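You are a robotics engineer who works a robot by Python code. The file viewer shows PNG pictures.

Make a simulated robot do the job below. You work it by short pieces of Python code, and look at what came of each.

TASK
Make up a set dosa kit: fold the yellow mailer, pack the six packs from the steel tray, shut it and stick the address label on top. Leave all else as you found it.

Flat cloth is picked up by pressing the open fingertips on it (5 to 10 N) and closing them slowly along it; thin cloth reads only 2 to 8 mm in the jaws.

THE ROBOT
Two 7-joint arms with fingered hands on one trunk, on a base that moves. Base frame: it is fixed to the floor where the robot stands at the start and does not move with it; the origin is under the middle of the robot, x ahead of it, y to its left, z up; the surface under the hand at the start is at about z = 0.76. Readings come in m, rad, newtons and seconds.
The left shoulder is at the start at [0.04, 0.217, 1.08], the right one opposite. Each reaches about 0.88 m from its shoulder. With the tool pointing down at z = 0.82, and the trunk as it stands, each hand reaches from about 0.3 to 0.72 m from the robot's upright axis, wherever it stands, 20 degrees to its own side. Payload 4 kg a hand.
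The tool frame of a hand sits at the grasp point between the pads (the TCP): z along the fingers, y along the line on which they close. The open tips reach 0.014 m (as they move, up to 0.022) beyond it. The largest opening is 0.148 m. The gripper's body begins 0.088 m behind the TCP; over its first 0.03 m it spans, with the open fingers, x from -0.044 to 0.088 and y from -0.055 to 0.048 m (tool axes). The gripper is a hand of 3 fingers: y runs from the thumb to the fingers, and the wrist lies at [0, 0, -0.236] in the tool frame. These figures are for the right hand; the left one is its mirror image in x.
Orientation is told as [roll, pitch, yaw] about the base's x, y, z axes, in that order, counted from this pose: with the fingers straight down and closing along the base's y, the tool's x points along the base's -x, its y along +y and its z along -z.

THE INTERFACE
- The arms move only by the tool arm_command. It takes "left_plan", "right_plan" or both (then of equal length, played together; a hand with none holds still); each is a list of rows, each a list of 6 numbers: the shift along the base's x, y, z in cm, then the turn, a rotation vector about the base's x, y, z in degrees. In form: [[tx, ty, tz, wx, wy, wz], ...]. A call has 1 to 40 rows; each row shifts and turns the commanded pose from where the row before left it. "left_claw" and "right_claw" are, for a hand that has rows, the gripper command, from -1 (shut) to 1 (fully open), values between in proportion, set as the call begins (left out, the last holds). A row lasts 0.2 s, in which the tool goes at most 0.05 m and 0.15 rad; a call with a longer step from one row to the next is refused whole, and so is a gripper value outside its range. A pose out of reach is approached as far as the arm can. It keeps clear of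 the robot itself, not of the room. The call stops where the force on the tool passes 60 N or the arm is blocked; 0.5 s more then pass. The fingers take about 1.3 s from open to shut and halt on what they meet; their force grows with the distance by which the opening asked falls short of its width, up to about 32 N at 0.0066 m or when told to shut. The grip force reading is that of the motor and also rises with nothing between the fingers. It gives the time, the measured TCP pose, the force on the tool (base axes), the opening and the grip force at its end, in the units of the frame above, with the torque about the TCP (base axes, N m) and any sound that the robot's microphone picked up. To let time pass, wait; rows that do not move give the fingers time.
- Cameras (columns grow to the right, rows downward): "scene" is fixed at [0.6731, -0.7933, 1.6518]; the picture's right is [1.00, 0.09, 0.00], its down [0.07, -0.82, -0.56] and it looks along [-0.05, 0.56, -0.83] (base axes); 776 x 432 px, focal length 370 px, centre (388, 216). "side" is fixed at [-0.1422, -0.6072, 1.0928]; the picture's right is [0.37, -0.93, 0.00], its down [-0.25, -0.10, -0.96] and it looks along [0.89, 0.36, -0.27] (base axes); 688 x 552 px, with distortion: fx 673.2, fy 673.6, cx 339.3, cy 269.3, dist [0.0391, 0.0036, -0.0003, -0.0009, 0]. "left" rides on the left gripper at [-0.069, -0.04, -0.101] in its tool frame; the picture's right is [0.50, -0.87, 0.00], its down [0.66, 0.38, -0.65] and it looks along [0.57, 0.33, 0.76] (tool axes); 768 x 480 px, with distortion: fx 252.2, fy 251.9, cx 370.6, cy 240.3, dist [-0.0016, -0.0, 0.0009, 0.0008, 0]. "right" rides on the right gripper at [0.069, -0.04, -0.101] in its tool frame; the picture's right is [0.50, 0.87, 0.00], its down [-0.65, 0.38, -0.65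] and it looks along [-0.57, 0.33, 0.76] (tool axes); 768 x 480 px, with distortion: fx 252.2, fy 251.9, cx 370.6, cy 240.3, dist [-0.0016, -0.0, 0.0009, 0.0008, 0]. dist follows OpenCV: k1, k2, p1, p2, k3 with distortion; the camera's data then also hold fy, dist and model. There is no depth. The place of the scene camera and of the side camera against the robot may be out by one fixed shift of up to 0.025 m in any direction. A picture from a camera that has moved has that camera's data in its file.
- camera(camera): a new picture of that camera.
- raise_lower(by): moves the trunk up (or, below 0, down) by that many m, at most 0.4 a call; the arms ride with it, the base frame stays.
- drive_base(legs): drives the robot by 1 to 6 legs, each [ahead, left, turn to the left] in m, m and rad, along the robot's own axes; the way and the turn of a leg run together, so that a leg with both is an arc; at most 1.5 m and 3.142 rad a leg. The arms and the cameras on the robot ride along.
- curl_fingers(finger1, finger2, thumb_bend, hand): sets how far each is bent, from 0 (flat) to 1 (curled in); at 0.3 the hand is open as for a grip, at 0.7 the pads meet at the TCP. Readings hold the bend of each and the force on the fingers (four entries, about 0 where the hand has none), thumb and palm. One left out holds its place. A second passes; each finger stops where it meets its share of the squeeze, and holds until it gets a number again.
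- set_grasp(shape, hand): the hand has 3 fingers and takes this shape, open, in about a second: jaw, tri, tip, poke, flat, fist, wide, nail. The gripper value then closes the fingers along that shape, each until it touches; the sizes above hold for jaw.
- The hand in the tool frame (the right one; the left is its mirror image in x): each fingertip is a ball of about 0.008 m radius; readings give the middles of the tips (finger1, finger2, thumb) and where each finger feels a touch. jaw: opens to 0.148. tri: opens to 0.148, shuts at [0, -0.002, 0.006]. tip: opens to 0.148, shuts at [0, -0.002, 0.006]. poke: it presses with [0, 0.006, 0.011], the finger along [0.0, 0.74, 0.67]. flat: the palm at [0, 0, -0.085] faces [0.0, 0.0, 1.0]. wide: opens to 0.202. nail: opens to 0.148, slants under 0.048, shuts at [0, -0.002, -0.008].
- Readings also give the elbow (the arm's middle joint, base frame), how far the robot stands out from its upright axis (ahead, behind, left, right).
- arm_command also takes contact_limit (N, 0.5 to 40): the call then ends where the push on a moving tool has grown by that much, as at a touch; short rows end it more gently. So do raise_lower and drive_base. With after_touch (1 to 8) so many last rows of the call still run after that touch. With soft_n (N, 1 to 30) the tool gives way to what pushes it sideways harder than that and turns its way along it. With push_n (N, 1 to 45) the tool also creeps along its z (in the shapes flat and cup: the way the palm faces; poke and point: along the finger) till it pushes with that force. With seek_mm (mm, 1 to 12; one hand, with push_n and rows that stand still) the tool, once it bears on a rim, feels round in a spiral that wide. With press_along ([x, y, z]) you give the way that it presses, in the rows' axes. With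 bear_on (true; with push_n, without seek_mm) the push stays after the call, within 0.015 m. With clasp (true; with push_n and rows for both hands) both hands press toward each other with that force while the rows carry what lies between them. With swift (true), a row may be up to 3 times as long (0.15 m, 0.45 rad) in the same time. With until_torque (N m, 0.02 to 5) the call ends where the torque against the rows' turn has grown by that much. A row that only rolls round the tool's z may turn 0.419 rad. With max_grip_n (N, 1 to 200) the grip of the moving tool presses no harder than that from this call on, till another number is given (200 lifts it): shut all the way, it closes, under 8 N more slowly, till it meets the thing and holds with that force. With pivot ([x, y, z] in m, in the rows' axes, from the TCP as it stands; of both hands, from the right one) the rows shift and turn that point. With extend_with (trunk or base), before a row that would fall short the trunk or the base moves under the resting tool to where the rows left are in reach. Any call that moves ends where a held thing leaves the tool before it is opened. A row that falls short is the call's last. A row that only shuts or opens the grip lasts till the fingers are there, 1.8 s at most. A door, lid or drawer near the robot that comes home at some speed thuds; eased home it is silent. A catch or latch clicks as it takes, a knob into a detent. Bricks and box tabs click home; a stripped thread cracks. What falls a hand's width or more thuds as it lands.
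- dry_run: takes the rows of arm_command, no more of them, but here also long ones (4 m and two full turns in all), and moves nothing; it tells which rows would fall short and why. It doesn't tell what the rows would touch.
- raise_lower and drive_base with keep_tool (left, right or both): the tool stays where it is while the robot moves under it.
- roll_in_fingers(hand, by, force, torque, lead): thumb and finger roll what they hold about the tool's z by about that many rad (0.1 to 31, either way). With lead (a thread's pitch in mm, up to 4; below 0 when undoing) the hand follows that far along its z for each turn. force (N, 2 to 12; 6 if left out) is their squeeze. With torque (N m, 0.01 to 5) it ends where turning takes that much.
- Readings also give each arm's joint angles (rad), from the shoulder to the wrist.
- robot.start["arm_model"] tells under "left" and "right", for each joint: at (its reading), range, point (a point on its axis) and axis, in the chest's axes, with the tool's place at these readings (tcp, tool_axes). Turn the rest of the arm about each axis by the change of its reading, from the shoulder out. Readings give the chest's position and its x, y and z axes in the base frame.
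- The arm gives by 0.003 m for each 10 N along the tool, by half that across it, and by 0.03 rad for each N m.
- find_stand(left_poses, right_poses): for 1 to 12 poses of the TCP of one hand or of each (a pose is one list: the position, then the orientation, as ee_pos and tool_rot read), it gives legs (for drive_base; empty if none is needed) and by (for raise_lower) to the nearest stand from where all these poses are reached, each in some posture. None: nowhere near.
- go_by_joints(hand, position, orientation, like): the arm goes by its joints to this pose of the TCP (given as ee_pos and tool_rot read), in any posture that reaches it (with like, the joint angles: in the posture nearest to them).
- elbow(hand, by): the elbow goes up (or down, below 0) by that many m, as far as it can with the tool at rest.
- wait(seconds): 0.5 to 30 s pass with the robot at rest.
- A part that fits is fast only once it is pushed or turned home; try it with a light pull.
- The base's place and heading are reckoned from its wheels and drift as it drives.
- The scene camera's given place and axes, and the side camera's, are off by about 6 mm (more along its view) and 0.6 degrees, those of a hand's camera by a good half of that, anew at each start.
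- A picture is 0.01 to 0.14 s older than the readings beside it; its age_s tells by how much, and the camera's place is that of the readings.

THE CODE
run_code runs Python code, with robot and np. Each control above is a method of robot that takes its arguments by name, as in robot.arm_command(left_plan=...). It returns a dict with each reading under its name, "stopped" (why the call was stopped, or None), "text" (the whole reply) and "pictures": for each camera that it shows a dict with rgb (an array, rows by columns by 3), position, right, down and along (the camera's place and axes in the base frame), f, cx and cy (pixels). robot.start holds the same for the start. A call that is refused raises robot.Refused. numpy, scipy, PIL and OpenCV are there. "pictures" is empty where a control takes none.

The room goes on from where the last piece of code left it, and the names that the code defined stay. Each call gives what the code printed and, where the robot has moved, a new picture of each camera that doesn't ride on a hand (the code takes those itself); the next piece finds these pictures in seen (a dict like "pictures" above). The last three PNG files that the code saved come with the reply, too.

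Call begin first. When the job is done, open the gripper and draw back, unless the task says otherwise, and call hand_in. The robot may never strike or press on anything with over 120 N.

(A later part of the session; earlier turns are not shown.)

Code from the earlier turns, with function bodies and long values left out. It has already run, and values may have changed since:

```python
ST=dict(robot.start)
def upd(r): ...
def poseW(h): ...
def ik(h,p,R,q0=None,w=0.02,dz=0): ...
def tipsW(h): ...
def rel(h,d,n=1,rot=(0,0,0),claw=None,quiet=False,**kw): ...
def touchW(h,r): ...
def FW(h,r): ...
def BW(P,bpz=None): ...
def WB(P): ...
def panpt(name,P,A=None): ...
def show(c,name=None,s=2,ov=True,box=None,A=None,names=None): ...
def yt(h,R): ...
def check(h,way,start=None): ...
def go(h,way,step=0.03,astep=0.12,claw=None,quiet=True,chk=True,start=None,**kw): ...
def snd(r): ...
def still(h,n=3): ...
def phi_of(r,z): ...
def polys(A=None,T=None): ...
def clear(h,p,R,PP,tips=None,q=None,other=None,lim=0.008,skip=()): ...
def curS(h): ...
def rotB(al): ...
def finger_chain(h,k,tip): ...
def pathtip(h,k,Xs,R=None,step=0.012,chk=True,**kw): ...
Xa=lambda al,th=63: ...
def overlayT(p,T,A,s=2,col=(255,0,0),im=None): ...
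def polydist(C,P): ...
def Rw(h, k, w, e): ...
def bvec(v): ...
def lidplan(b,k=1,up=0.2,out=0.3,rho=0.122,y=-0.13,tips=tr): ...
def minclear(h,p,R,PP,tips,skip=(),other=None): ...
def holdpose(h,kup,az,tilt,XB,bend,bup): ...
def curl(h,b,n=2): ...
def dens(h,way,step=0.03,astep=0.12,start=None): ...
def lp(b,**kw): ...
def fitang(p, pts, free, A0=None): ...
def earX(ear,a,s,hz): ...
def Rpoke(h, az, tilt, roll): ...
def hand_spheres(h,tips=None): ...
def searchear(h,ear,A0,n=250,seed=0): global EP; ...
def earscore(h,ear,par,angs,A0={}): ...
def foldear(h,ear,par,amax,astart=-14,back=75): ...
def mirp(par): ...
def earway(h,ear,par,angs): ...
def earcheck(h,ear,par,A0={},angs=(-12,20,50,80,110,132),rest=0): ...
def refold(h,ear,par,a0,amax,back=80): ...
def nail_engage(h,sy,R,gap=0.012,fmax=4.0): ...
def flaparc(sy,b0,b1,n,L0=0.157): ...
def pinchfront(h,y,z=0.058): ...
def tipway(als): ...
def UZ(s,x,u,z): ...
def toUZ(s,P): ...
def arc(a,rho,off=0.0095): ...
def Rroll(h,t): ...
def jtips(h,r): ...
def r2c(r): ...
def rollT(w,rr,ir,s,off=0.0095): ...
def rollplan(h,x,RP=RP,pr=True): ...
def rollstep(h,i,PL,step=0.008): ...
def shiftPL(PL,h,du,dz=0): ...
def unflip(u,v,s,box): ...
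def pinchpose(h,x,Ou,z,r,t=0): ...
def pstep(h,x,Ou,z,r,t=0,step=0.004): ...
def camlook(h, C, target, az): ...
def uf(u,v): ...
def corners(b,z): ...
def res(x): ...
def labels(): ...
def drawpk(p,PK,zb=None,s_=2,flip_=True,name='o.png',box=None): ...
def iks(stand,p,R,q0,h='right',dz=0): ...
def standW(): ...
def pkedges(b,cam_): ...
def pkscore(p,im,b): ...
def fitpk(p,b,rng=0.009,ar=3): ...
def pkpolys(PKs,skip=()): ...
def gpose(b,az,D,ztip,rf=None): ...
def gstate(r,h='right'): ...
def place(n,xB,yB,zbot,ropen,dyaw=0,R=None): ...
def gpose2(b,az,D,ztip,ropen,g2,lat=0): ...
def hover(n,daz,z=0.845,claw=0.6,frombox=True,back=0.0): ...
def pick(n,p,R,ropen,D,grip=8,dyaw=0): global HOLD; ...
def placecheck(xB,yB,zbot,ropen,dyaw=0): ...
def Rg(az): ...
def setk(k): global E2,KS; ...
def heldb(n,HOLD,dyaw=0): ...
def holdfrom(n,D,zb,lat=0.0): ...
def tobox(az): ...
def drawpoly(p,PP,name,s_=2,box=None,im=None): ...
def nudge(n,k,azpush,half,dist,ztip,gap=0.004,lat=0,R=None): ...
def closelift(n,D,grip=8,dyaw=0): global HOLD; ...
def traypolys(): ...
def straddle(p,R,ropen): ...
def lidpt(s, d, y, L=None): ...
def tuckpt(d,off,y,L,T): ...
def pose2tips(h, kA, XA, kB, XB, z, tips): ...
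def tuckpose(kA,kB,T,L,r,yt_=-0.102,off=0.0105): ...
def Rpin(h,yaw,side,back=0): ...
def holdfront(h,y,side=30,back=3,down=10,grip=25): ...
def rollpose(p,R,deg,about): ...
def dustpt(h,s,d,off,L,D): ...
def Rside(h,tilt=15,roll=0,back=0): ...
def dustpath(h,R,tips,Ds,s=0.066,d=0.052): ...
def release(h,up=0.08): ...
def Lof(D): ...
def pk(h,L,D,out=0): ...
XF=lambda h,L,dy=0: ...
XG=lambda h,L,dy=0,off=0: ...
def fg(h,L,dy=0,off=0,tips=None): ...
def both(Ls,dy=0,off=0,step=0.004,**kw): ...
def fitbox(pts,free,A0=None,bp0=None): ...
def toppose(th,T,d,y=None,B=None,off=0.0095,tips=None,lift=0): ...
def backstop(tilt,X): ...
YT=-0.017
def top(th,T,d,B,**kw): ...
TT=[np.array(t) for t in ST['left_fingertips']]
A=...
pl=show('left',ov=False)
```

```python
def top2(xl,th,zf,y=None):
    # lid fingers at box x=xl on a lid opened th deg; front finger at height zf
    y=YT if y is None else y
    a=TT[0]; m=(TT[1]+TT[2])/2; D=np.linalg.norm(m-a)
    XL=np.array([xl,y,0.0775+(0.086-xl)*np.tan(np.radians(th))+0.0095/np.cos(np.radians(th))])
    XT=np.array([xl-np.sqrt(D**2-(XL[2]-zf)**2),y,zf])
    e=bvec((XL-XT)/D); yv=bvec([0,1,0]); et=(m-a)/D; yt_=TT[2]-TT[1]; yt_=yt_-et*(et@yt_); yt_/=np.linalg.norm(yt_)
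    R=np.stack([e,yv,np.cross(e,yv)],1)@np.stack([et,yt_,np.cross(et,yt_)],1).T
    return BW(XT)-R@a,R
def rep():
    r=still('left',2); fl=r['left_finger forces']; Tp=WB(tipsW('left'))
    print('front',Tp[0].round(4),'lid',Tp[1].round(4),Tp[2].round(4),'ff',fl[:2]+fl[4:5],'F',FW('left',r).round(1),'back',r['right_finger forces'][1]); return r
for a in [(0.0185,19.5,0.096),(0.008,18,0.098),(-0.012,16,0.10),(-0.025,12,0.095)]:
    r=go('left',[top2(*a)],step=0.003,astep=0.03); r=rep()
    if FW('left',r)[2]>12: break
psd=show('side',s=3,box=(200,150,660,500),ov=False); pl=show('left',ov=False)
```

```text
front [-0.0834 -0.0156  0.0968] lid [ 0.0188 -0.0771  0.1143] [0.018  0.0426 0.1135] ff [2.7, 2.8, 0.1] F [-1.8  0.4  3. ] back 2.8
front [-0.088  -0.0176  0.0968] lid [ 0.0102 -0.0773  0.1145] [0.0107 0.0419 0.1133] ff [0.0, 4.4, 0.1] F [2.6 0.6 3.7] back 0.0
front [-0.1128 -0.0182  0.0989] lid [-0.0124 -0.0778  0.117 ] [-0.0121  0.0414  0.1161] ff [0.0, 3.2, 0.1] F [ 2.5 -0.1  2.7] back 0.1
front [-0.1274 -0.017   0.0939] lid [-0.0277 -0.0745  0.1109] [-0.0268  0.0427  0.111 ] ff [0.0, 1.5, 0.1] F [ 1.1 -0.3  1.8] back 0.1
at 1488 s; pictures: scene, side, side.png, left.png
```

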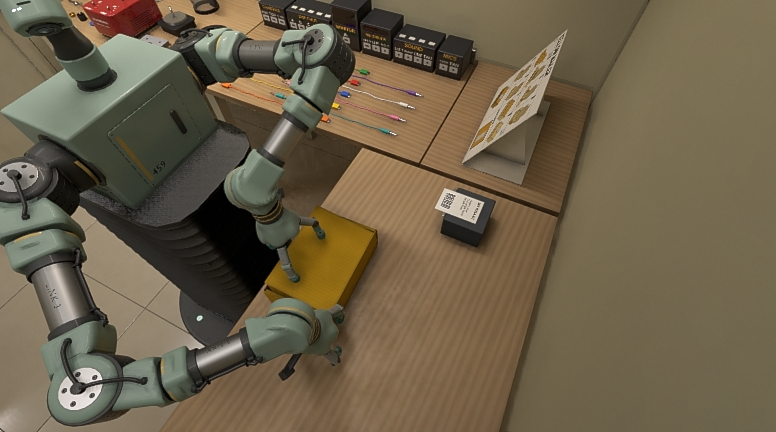

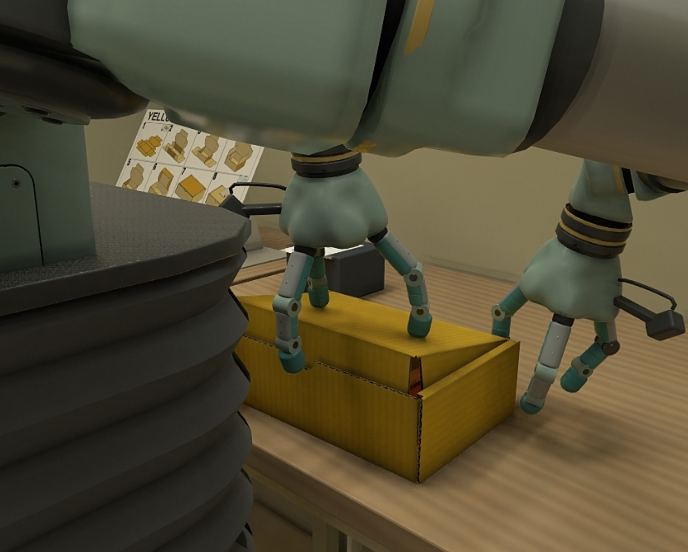

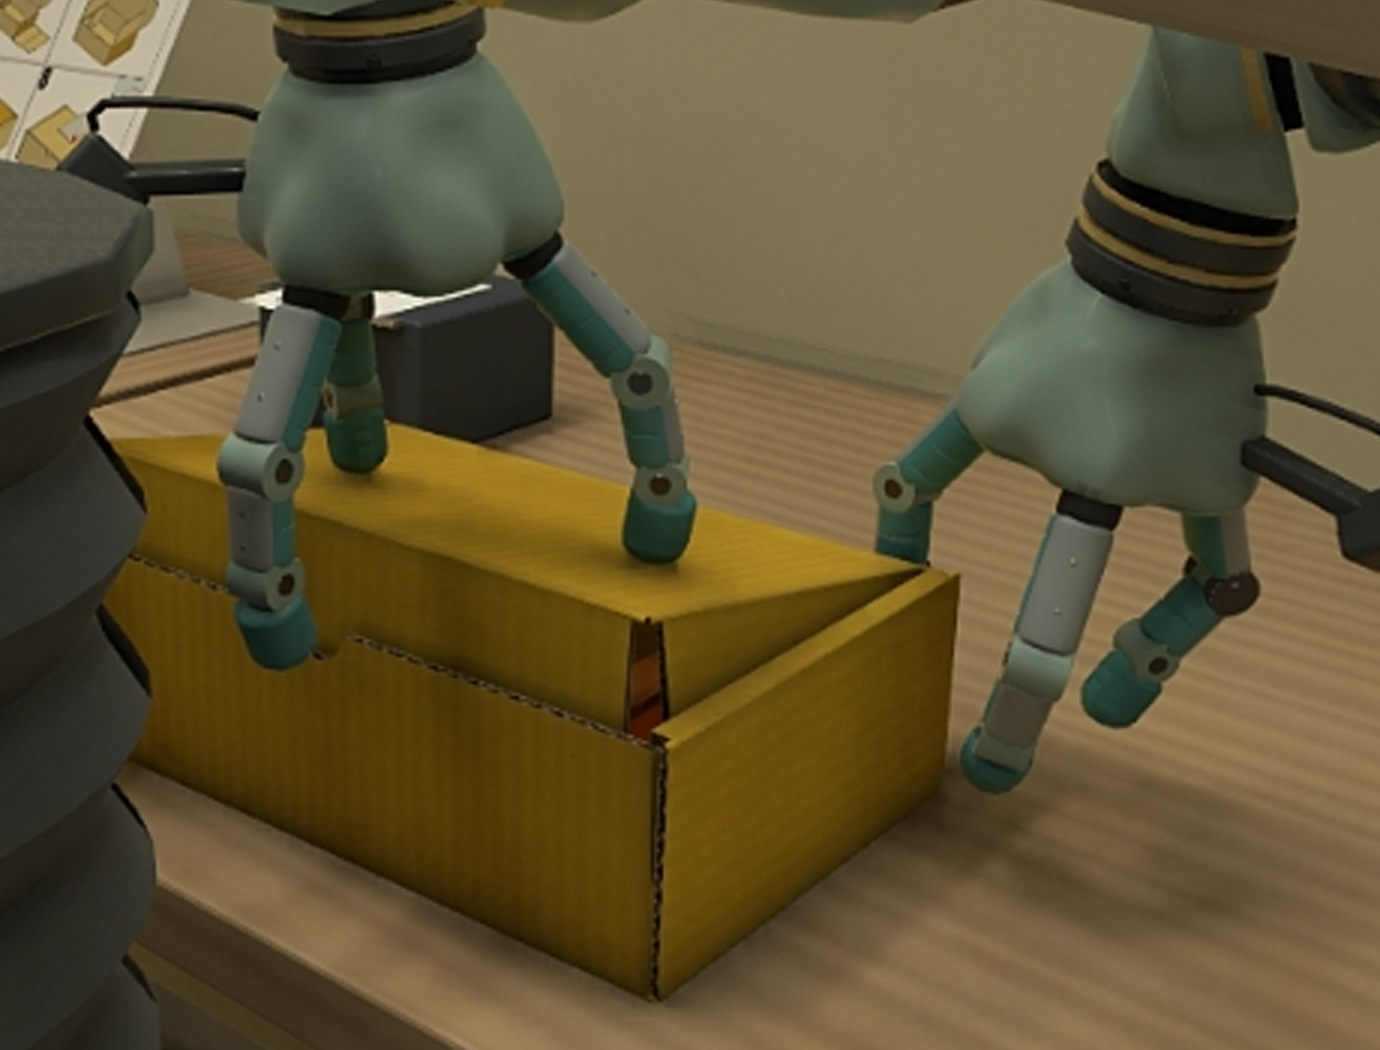

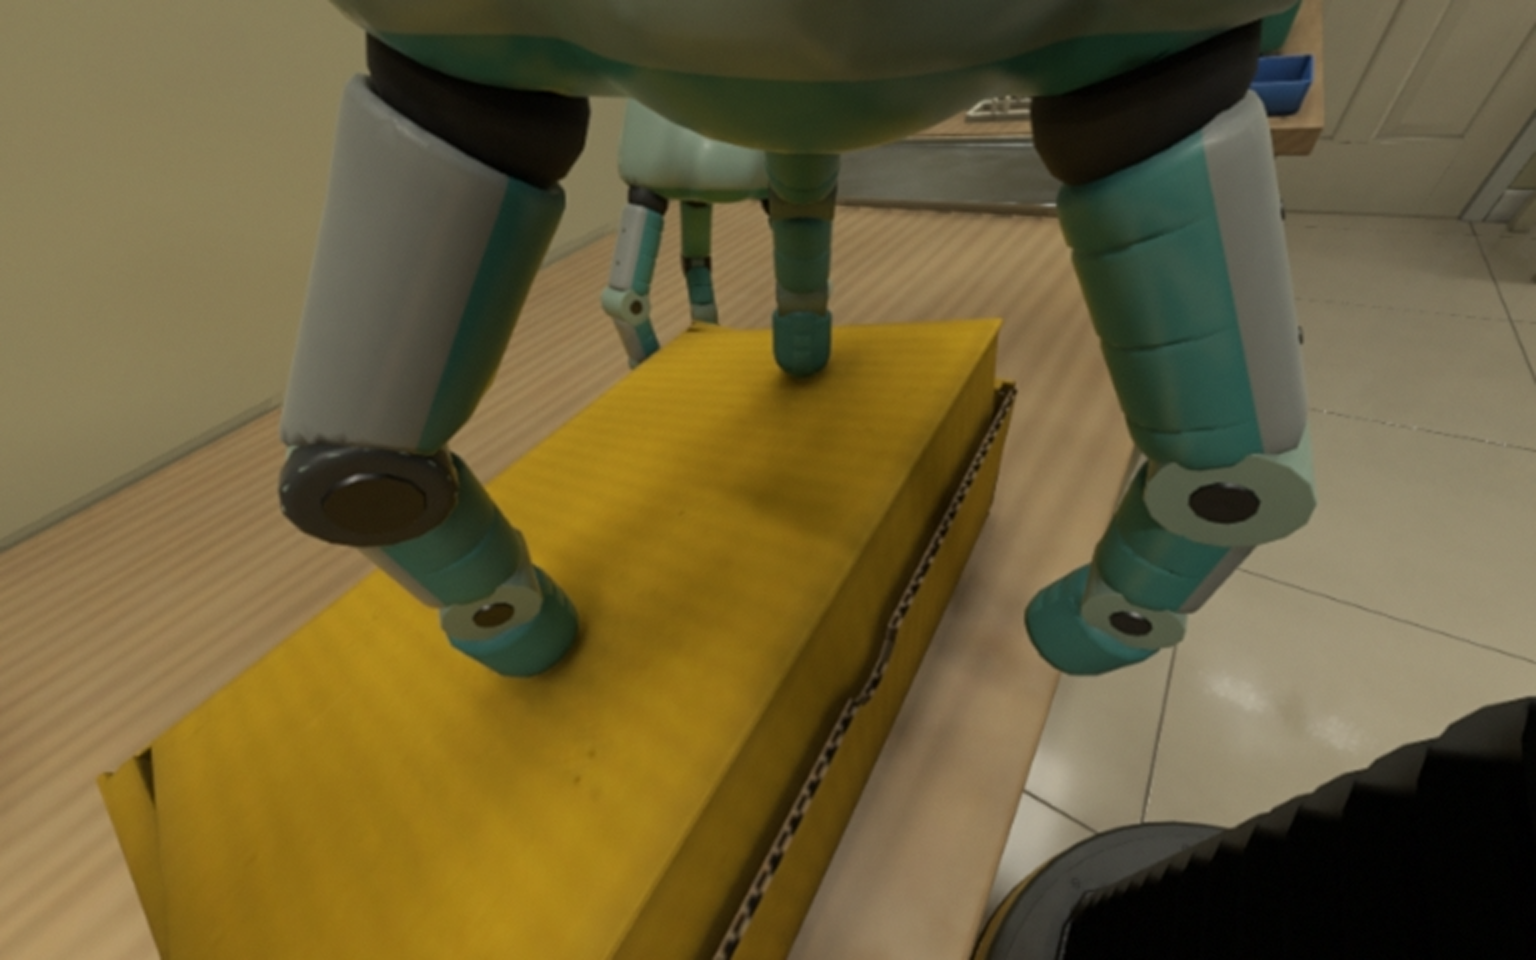

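```python
r=go('left',[top2(-0.028,8,0.098)],step=0.003,astep=0.03); r=rep()
r=go('left',[top2(-0.029,4,0.093)],step=0.003,astep=0.03); r=rep()
for i in range(8):
    r=rel('left',[0,0,-0.002],n=1,quiet=True); snd(r); r=rep(); snd(r)
    z=WB(tipsW('left'))[1:,2].mean()
    if FW('left',r)[2]>7 or z<0.0855: break
psd=show('side',s=3,box=(200,150,660,500),ov=False); pl=show('left',ov=False); pr=show('right',ov=False)
```

```text
front [-0.129  -0.0156  0.0953] lid [-0.0281 -0.0759  0.1024] [-0.0264  0.0429  0.1023] ff [0.1, 1.6, 0.1] F [-0.5  0.4  1.9] back 0.0
front [-0.1295 -0.0182  0.0908] lid [-0.0278 -0.0772  0.0958] [-0.0276  0.0417  0.0951] ff [0.1, 2.1, 0.0] F [0.1 0.6 2.1] back 0.0
front [-0.1323 -0.0187  0.0889] lid [-0.0307 -0.0779  0.0939] [-0.0302  0.041   0.0932] ff [0.0, 1.7, 0.1] F [0.4 0.9 1.7] back 0.0
front [-0.1309 -0.0182  0.0856] lid [-0.0294 -0.0775  0.0906] [-0.0289  0.0414  0.0899] ff [0.0, 1.5, 0.0] F [0.5 0.4 1.6] back 0.0
front [-0.1307 -0.0204  0.0843] lid [-0.0291 -0.0796  0.0893] [-0.0286  0.0393  0.0886] ff [0.0, 1.6, 0.1] F [0.5 0.1 1.6] back 0.1
front [-0.1316 -0.0192  0.0825] lid [-0.0301 -0.0777  0.0867] [-0.0294  0.0403  0.0868] ff [0.1, 2.1, 0.1] F [-0.2 -0.1  1.7] back 0.0
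front [-0.1295 -0.0187  0.0798] lid [-0.0285 -0.0774  0.0847] [-0.0274  0.0408  0.0841] ff [0.1, 2.1, 0.0] F [-0.7 -0.2  2.4] back 0.1
at 1498 s; pictures: scene, side, side.png, left.png, right.png
```

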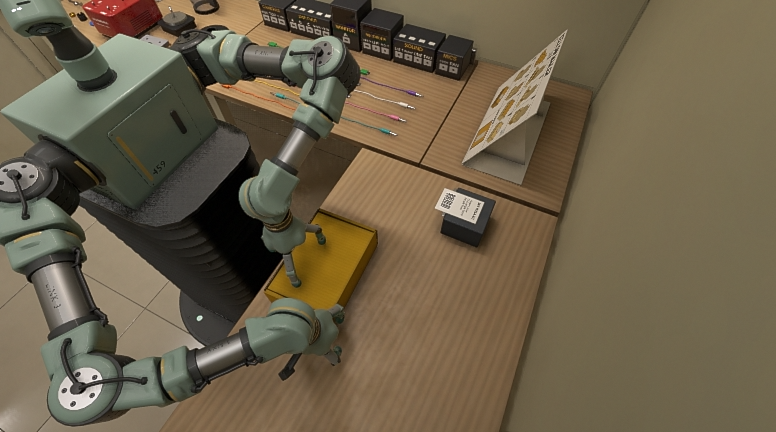

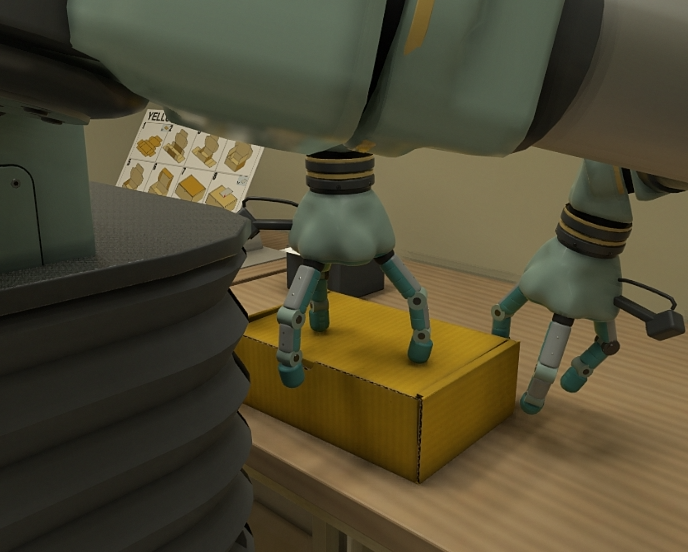

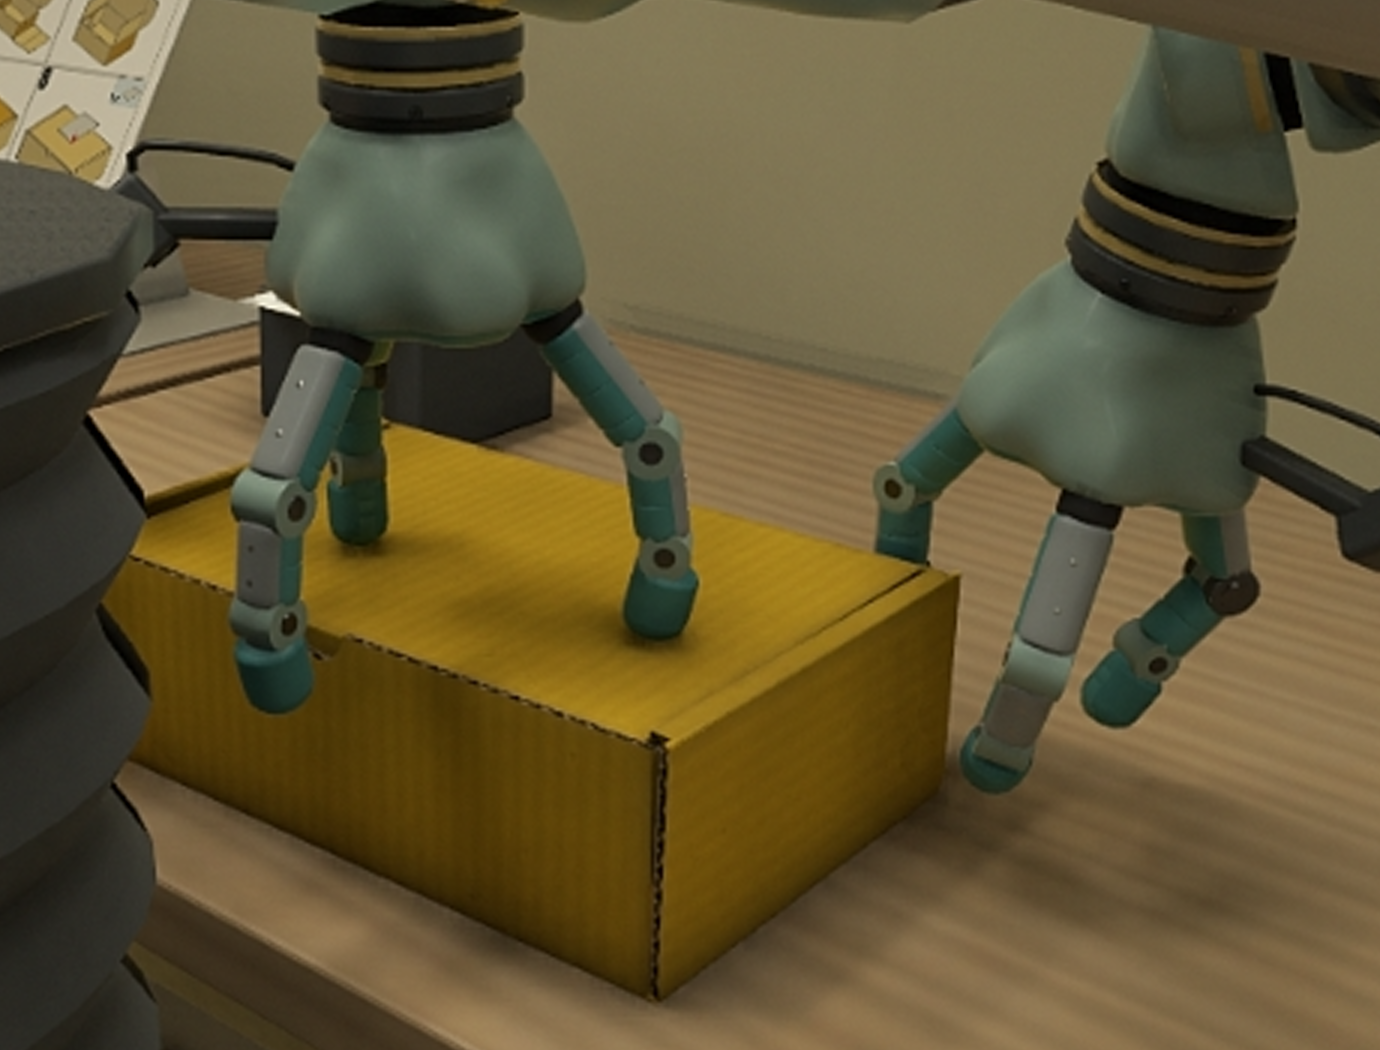

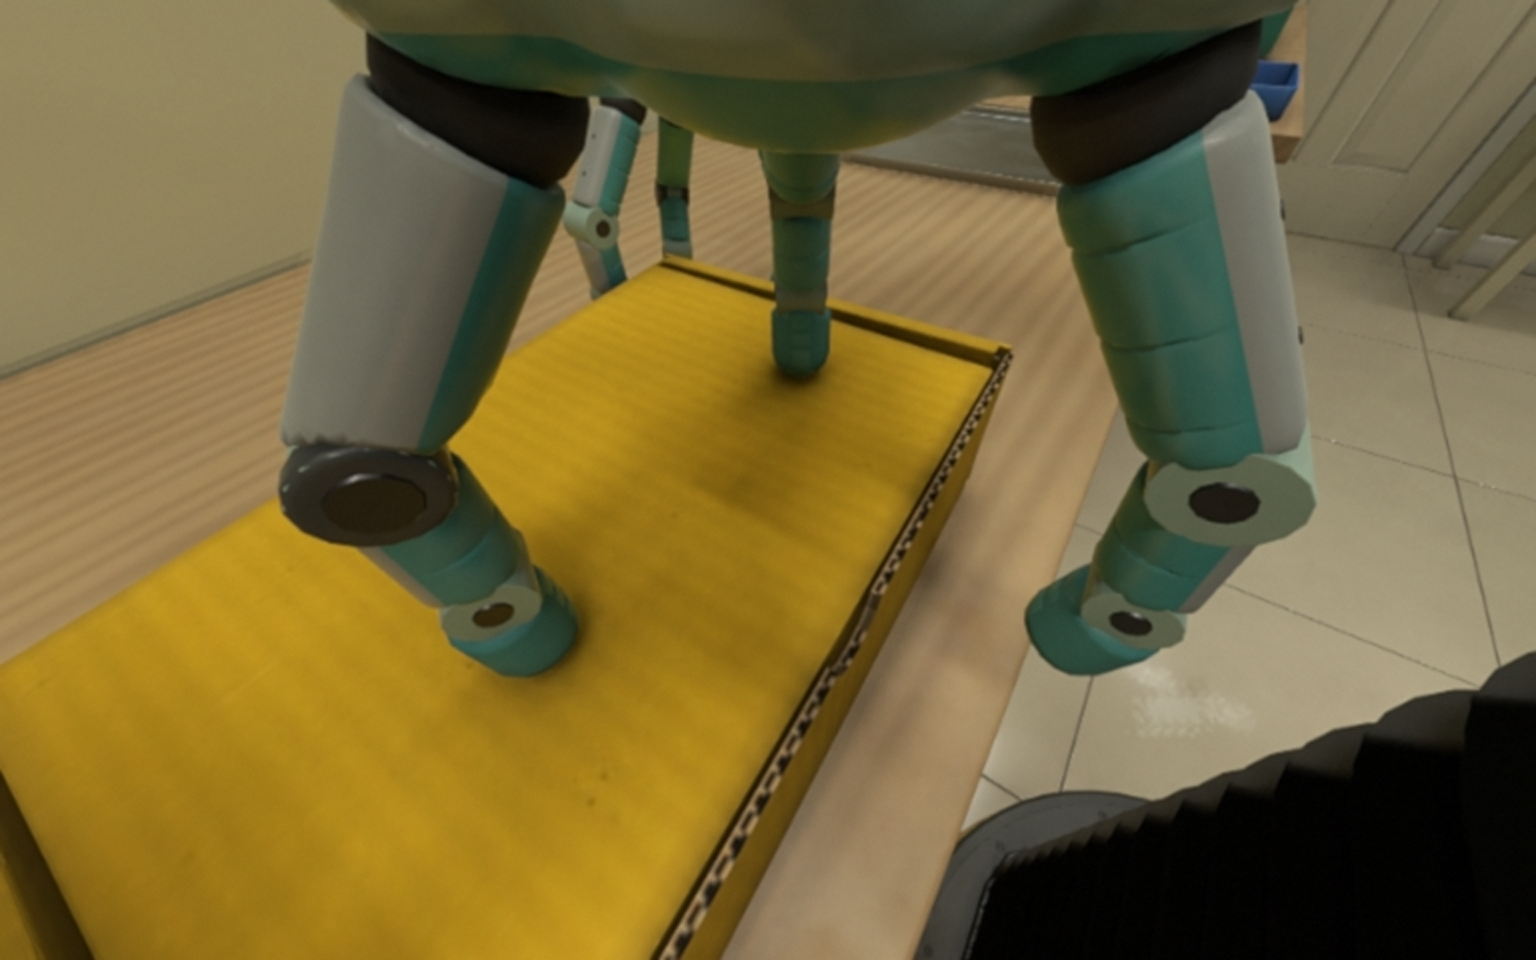

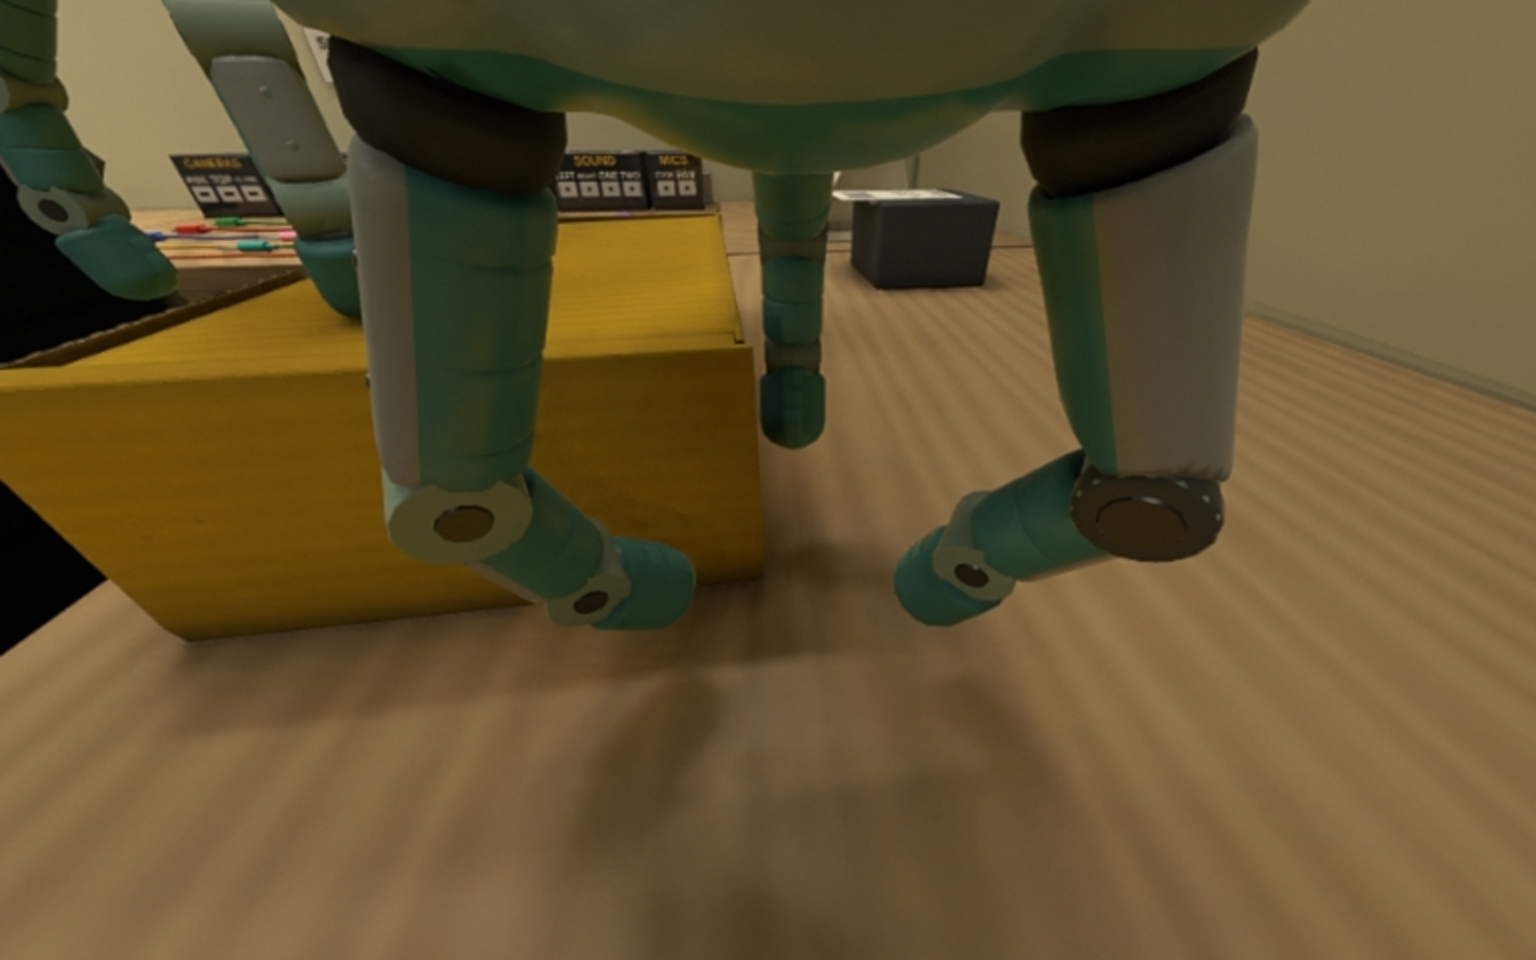

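```python
for i in range(3):
    r=rel('left',[0,0,0.002],n=1,quiet=True); r=rep()
r=rel('left',[0,0,0.07],n=5,quiet=True)
p,R=poseW('right'); go('right',[(p+bvec([0.015,-0.02,0.01]),R),(p+bvec([0.0,-0.10,0.08]),R)],step=0.015)
psd0=show('side',name='s0.png',s=3,box=(200,250,560,500),ov=False)
r=upd(robot.wait(seconds=20)); snd(r)
psd1=show('side',name='s1.png',s=3,box=(200,250,560,500),ov=False); pl=show('left',ov=False)
```

```text
front [-0.1305 -0.0191  0.0808] lid [-0.0294 -0.0776  0.0854] [-0.0285  0.0406  0.085 ] ff [0.1, 0.0, 0.1] F [-0.1 -0.2 -0.1] back 0.1
front [-0.1311 -0.0181  0.0835] lid [-0.0295 -0.0765  0.0875] [-0.0291  0.0416  0.0877] ff [0.1, 0.1, 0.0] F [0.3 0.1 0.2] back 0.0
front [-0.131  -0.0176  0.0845] lid [-0.0294 -0.076   0.0885] [-0.0289  0.0422  0.0887] ff [0.0, 0.0, 0.0] F [ 0.3 -0.2  0.1] back 0.1
at 1525 s; pictures: scene, side, s0.png, s1.png, left.png
```

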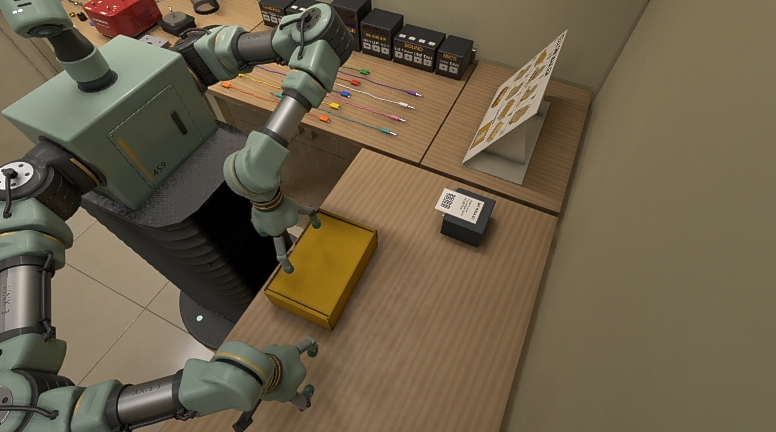

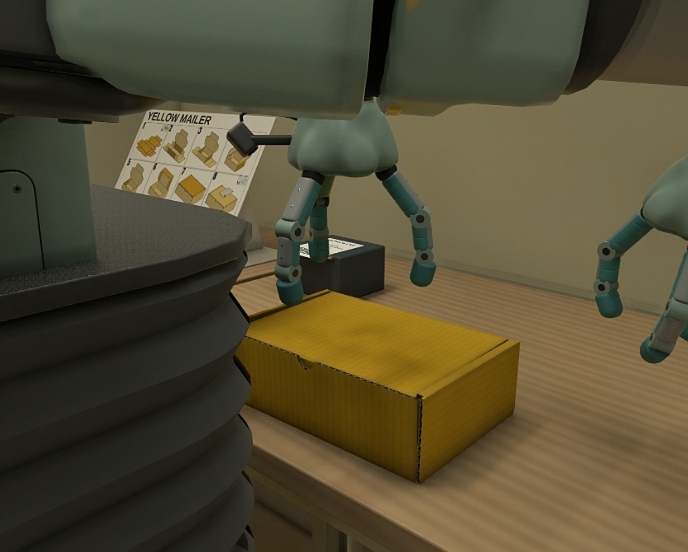

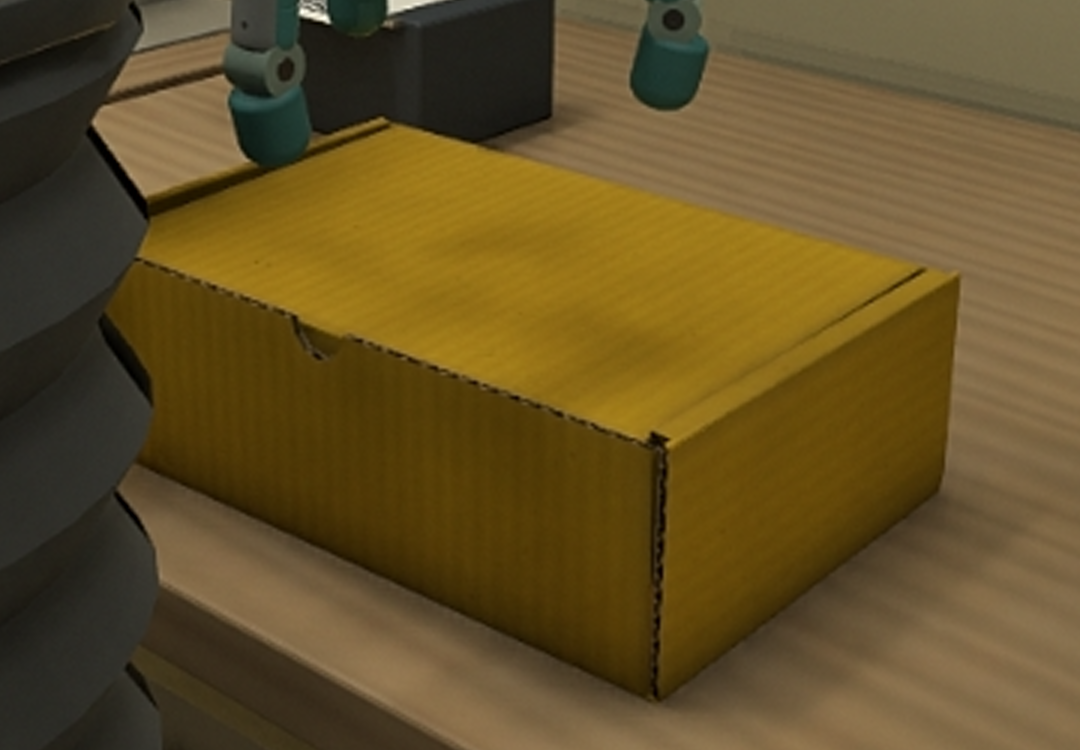

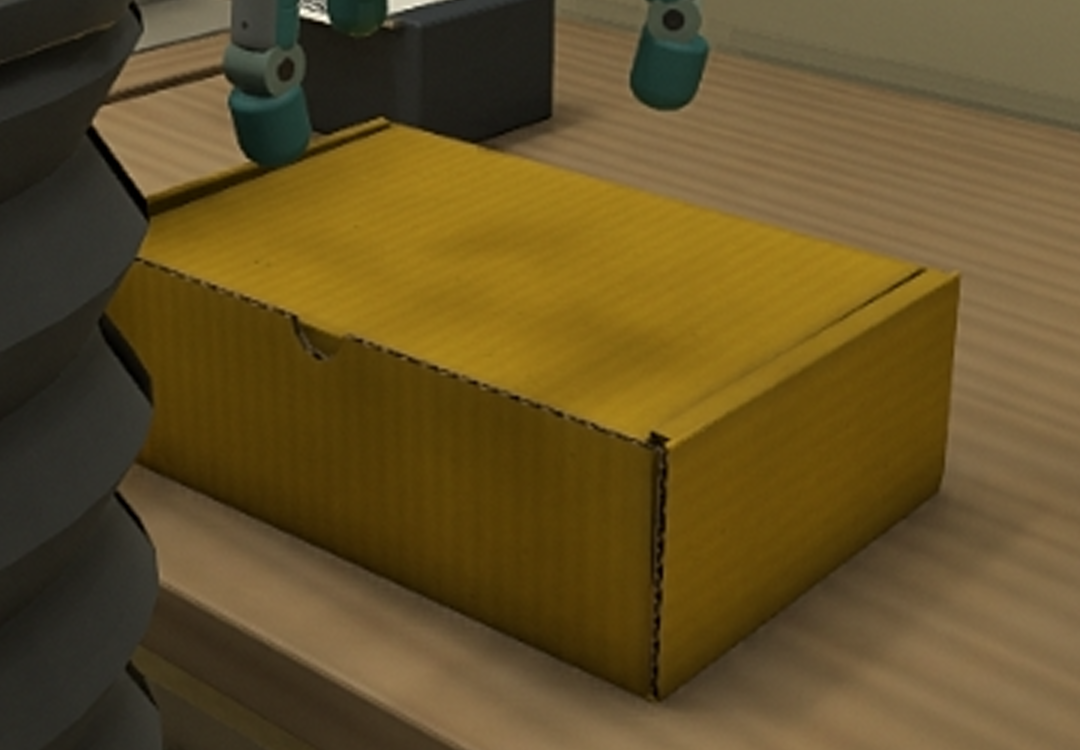

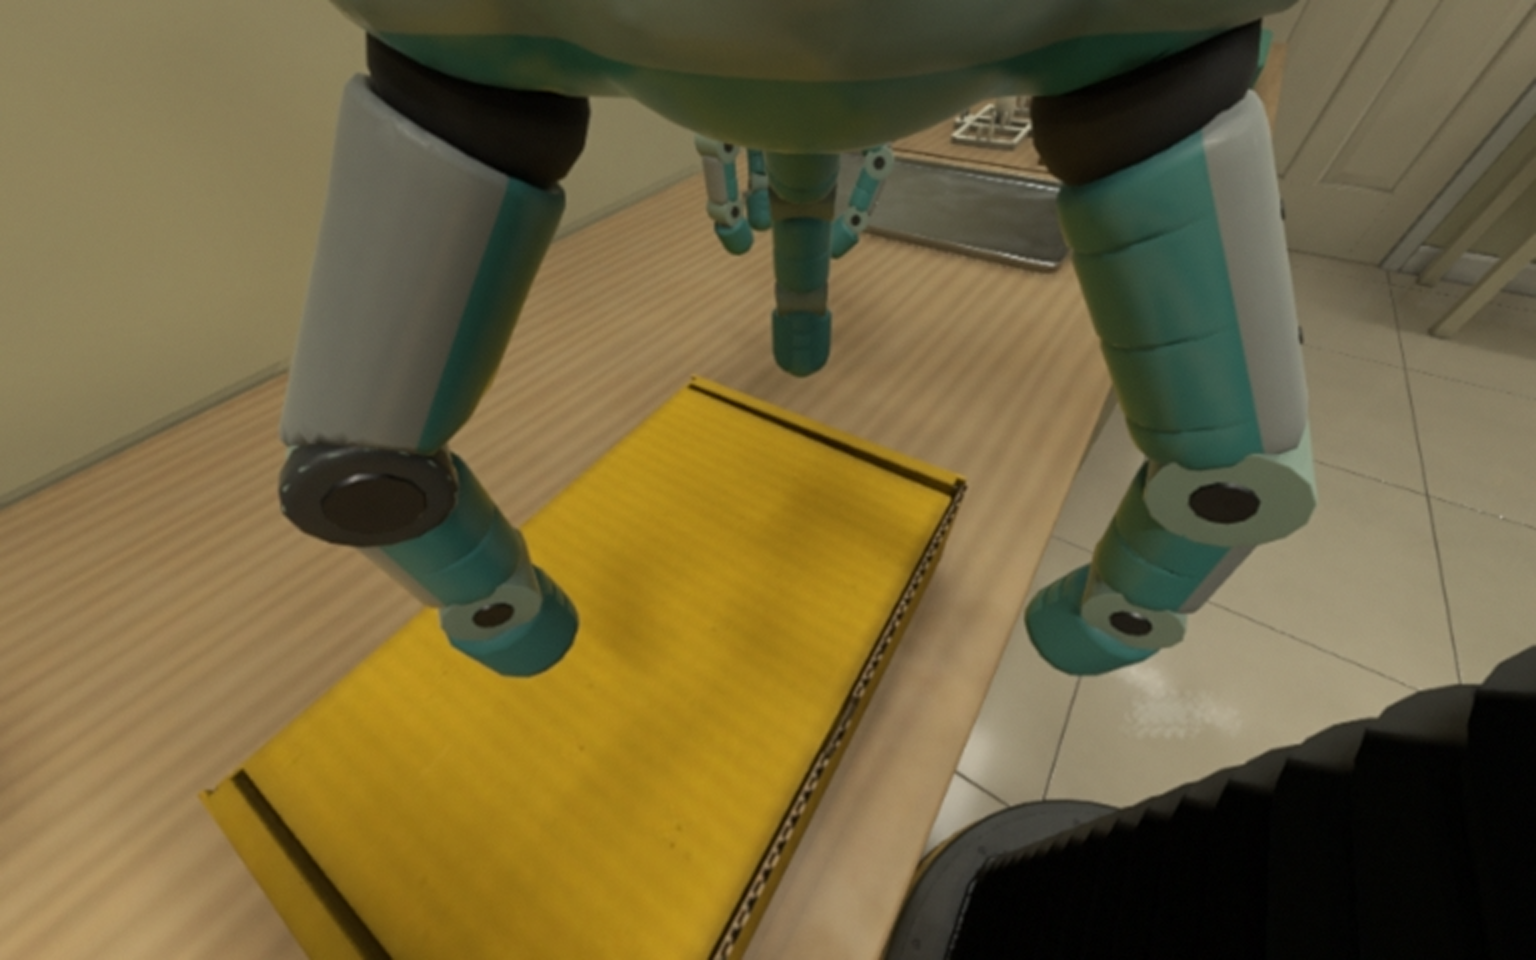

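```python
h='left'
p,R=camlook(h,np.array([0.56,0.60,1.03]),[0.73,0.62,0.84],0)
print(p,yt(h,R)); 
for az in (0,30,-30,60,-60,90,-90):
    p,R=camlook(h,np.array([0.55,0.58,1.02]),[0.73,0.62,0.82],az); q,e1,e2=ik(h,p,R); print(az,p.round(3),round(yt(h,R)[0]),yt(h,R)[1].round(2),q.round(2),round(e1,4),(p+R@[0,0,-0.236]).round(3))
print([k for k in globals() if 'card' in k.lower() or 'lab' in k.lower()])
import os; print(sorted(os.listdir('.'))[:80])
```

```text
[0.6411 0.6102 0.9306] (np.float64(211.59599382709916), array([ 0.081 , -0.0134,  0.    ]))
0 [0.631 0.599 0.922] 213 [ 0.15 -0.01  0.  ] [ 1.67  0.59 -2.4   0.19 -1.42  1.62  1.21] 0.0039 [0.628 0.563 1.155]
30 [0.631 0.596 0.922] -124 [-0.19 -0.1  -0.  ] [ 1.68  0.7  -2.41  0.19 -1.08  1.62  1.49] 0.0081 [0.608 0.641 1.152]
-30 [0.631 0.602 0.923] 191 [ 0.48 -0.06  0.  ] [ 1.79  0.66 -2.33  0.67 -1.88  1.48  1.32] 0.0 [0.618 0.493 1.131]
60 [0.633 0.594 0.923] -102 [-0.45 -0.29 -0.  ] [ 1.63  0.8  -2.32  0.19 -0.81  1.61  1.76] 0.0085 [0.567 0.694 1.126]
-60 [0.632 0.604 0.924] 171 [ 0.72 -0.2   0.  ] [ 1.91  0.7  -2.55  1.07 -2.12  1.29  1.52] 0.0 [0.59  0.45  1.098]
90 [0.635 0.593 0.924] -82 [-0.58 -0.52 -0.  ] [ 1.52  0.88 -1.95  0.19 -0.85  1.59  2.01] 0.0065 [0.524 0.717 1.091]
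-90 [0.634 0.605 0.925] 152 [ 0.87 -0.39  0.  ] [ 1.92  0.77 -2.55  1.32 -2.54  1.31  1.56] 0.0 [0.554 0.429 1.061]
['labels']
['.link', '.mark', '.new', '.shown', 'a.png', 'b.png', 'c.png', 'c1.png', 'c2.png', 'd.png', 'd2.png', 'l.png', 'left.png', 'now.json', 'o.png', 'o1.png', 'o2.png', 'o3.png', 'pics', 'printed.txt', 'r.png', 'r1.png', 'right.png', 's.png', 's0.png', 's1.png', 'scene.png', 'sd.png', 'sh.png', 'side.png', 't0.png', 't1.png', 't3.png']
at 1525 s; pictures: none, as the robot has not moved
```

```python
p,R=camlook(h,np.array([0.51,0.58,1.0]),[0.73,0.62,0.90],-20); q,e1,e2=ik(h,p,R); print(p.round(3),round(yt(h,R)[0]),q.round(2),e1,[(p+R@t).round(3) for t in np.array(ST['left_fingertips'])])
way=[(np.array([0.45,0.25,1.0]),poseW(h)[1]),(p,R)]
print(check(h,way))
go(h,way)
pc=show('left',ov=False); 
```

```text
[0.623 0.604 0.943] 196 [ 2.02  0.96 -2.4   1.32 -2.23  1.15  2.06] 1.0961144153843853e-07 [array([0.589, 0.57 , 0.895]), array([0.687, 0.586, 0.957]), array([0.601, 0.667, 0.962])]
every row is in reach
at 1530 s; pictures: scene, side, left.png
```

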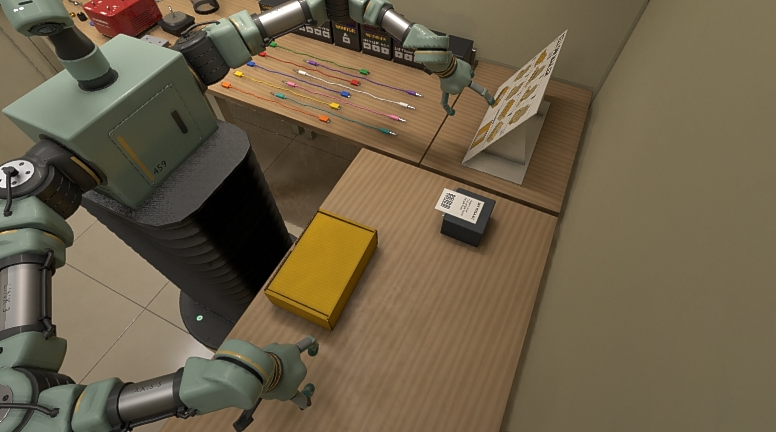

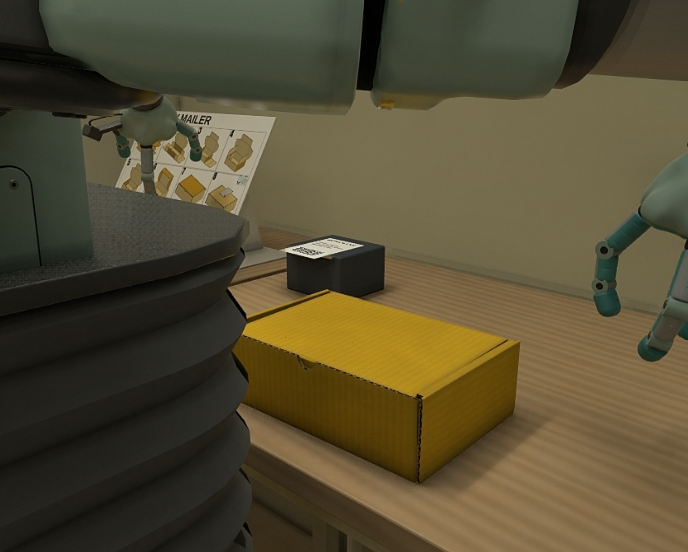

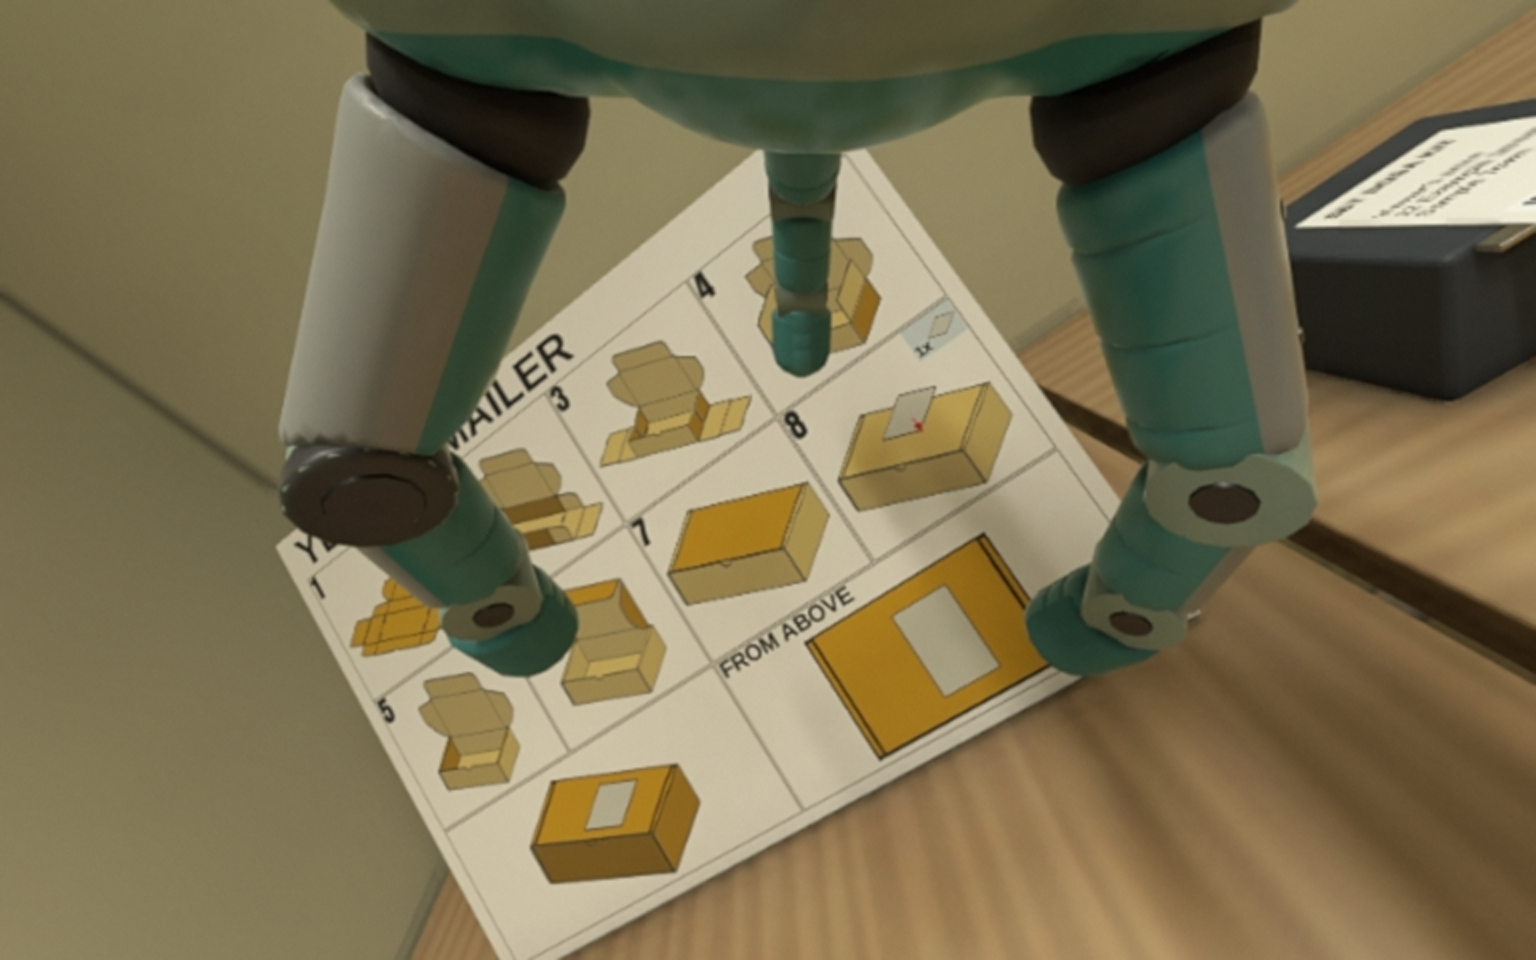

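```python
p,R=camlook(h,np.array([0.52,0.575,0.965]),[0.70,0.60,0.82],-15); q,e1,e2=ik(h,p,R); print(p.round(3),round(yt(h,R)[0]),q.round(2),e1,[(p+R@t).round(3) for t in np.array(ST['left_fingertips'])])
go(h,[(p,R)])
pc=show('left',ov=False); show(pc,name='a.png',s=6,ov=False,box=(270,120,470,300))
```

```text
[0.616 0.591 0.881] 200 [ 1.71  0.89 -2.03  0.96 -2.03  1.38  1.64] 2.6596044611662676e-07 [array([0.576, 0.544, 0.85 ]), array([0.683, 0.58 , 0.883]), array([0.592, 0.655, 0.89 ])]
at 1532 s; pictures: scene, side, left.png, a.png
```

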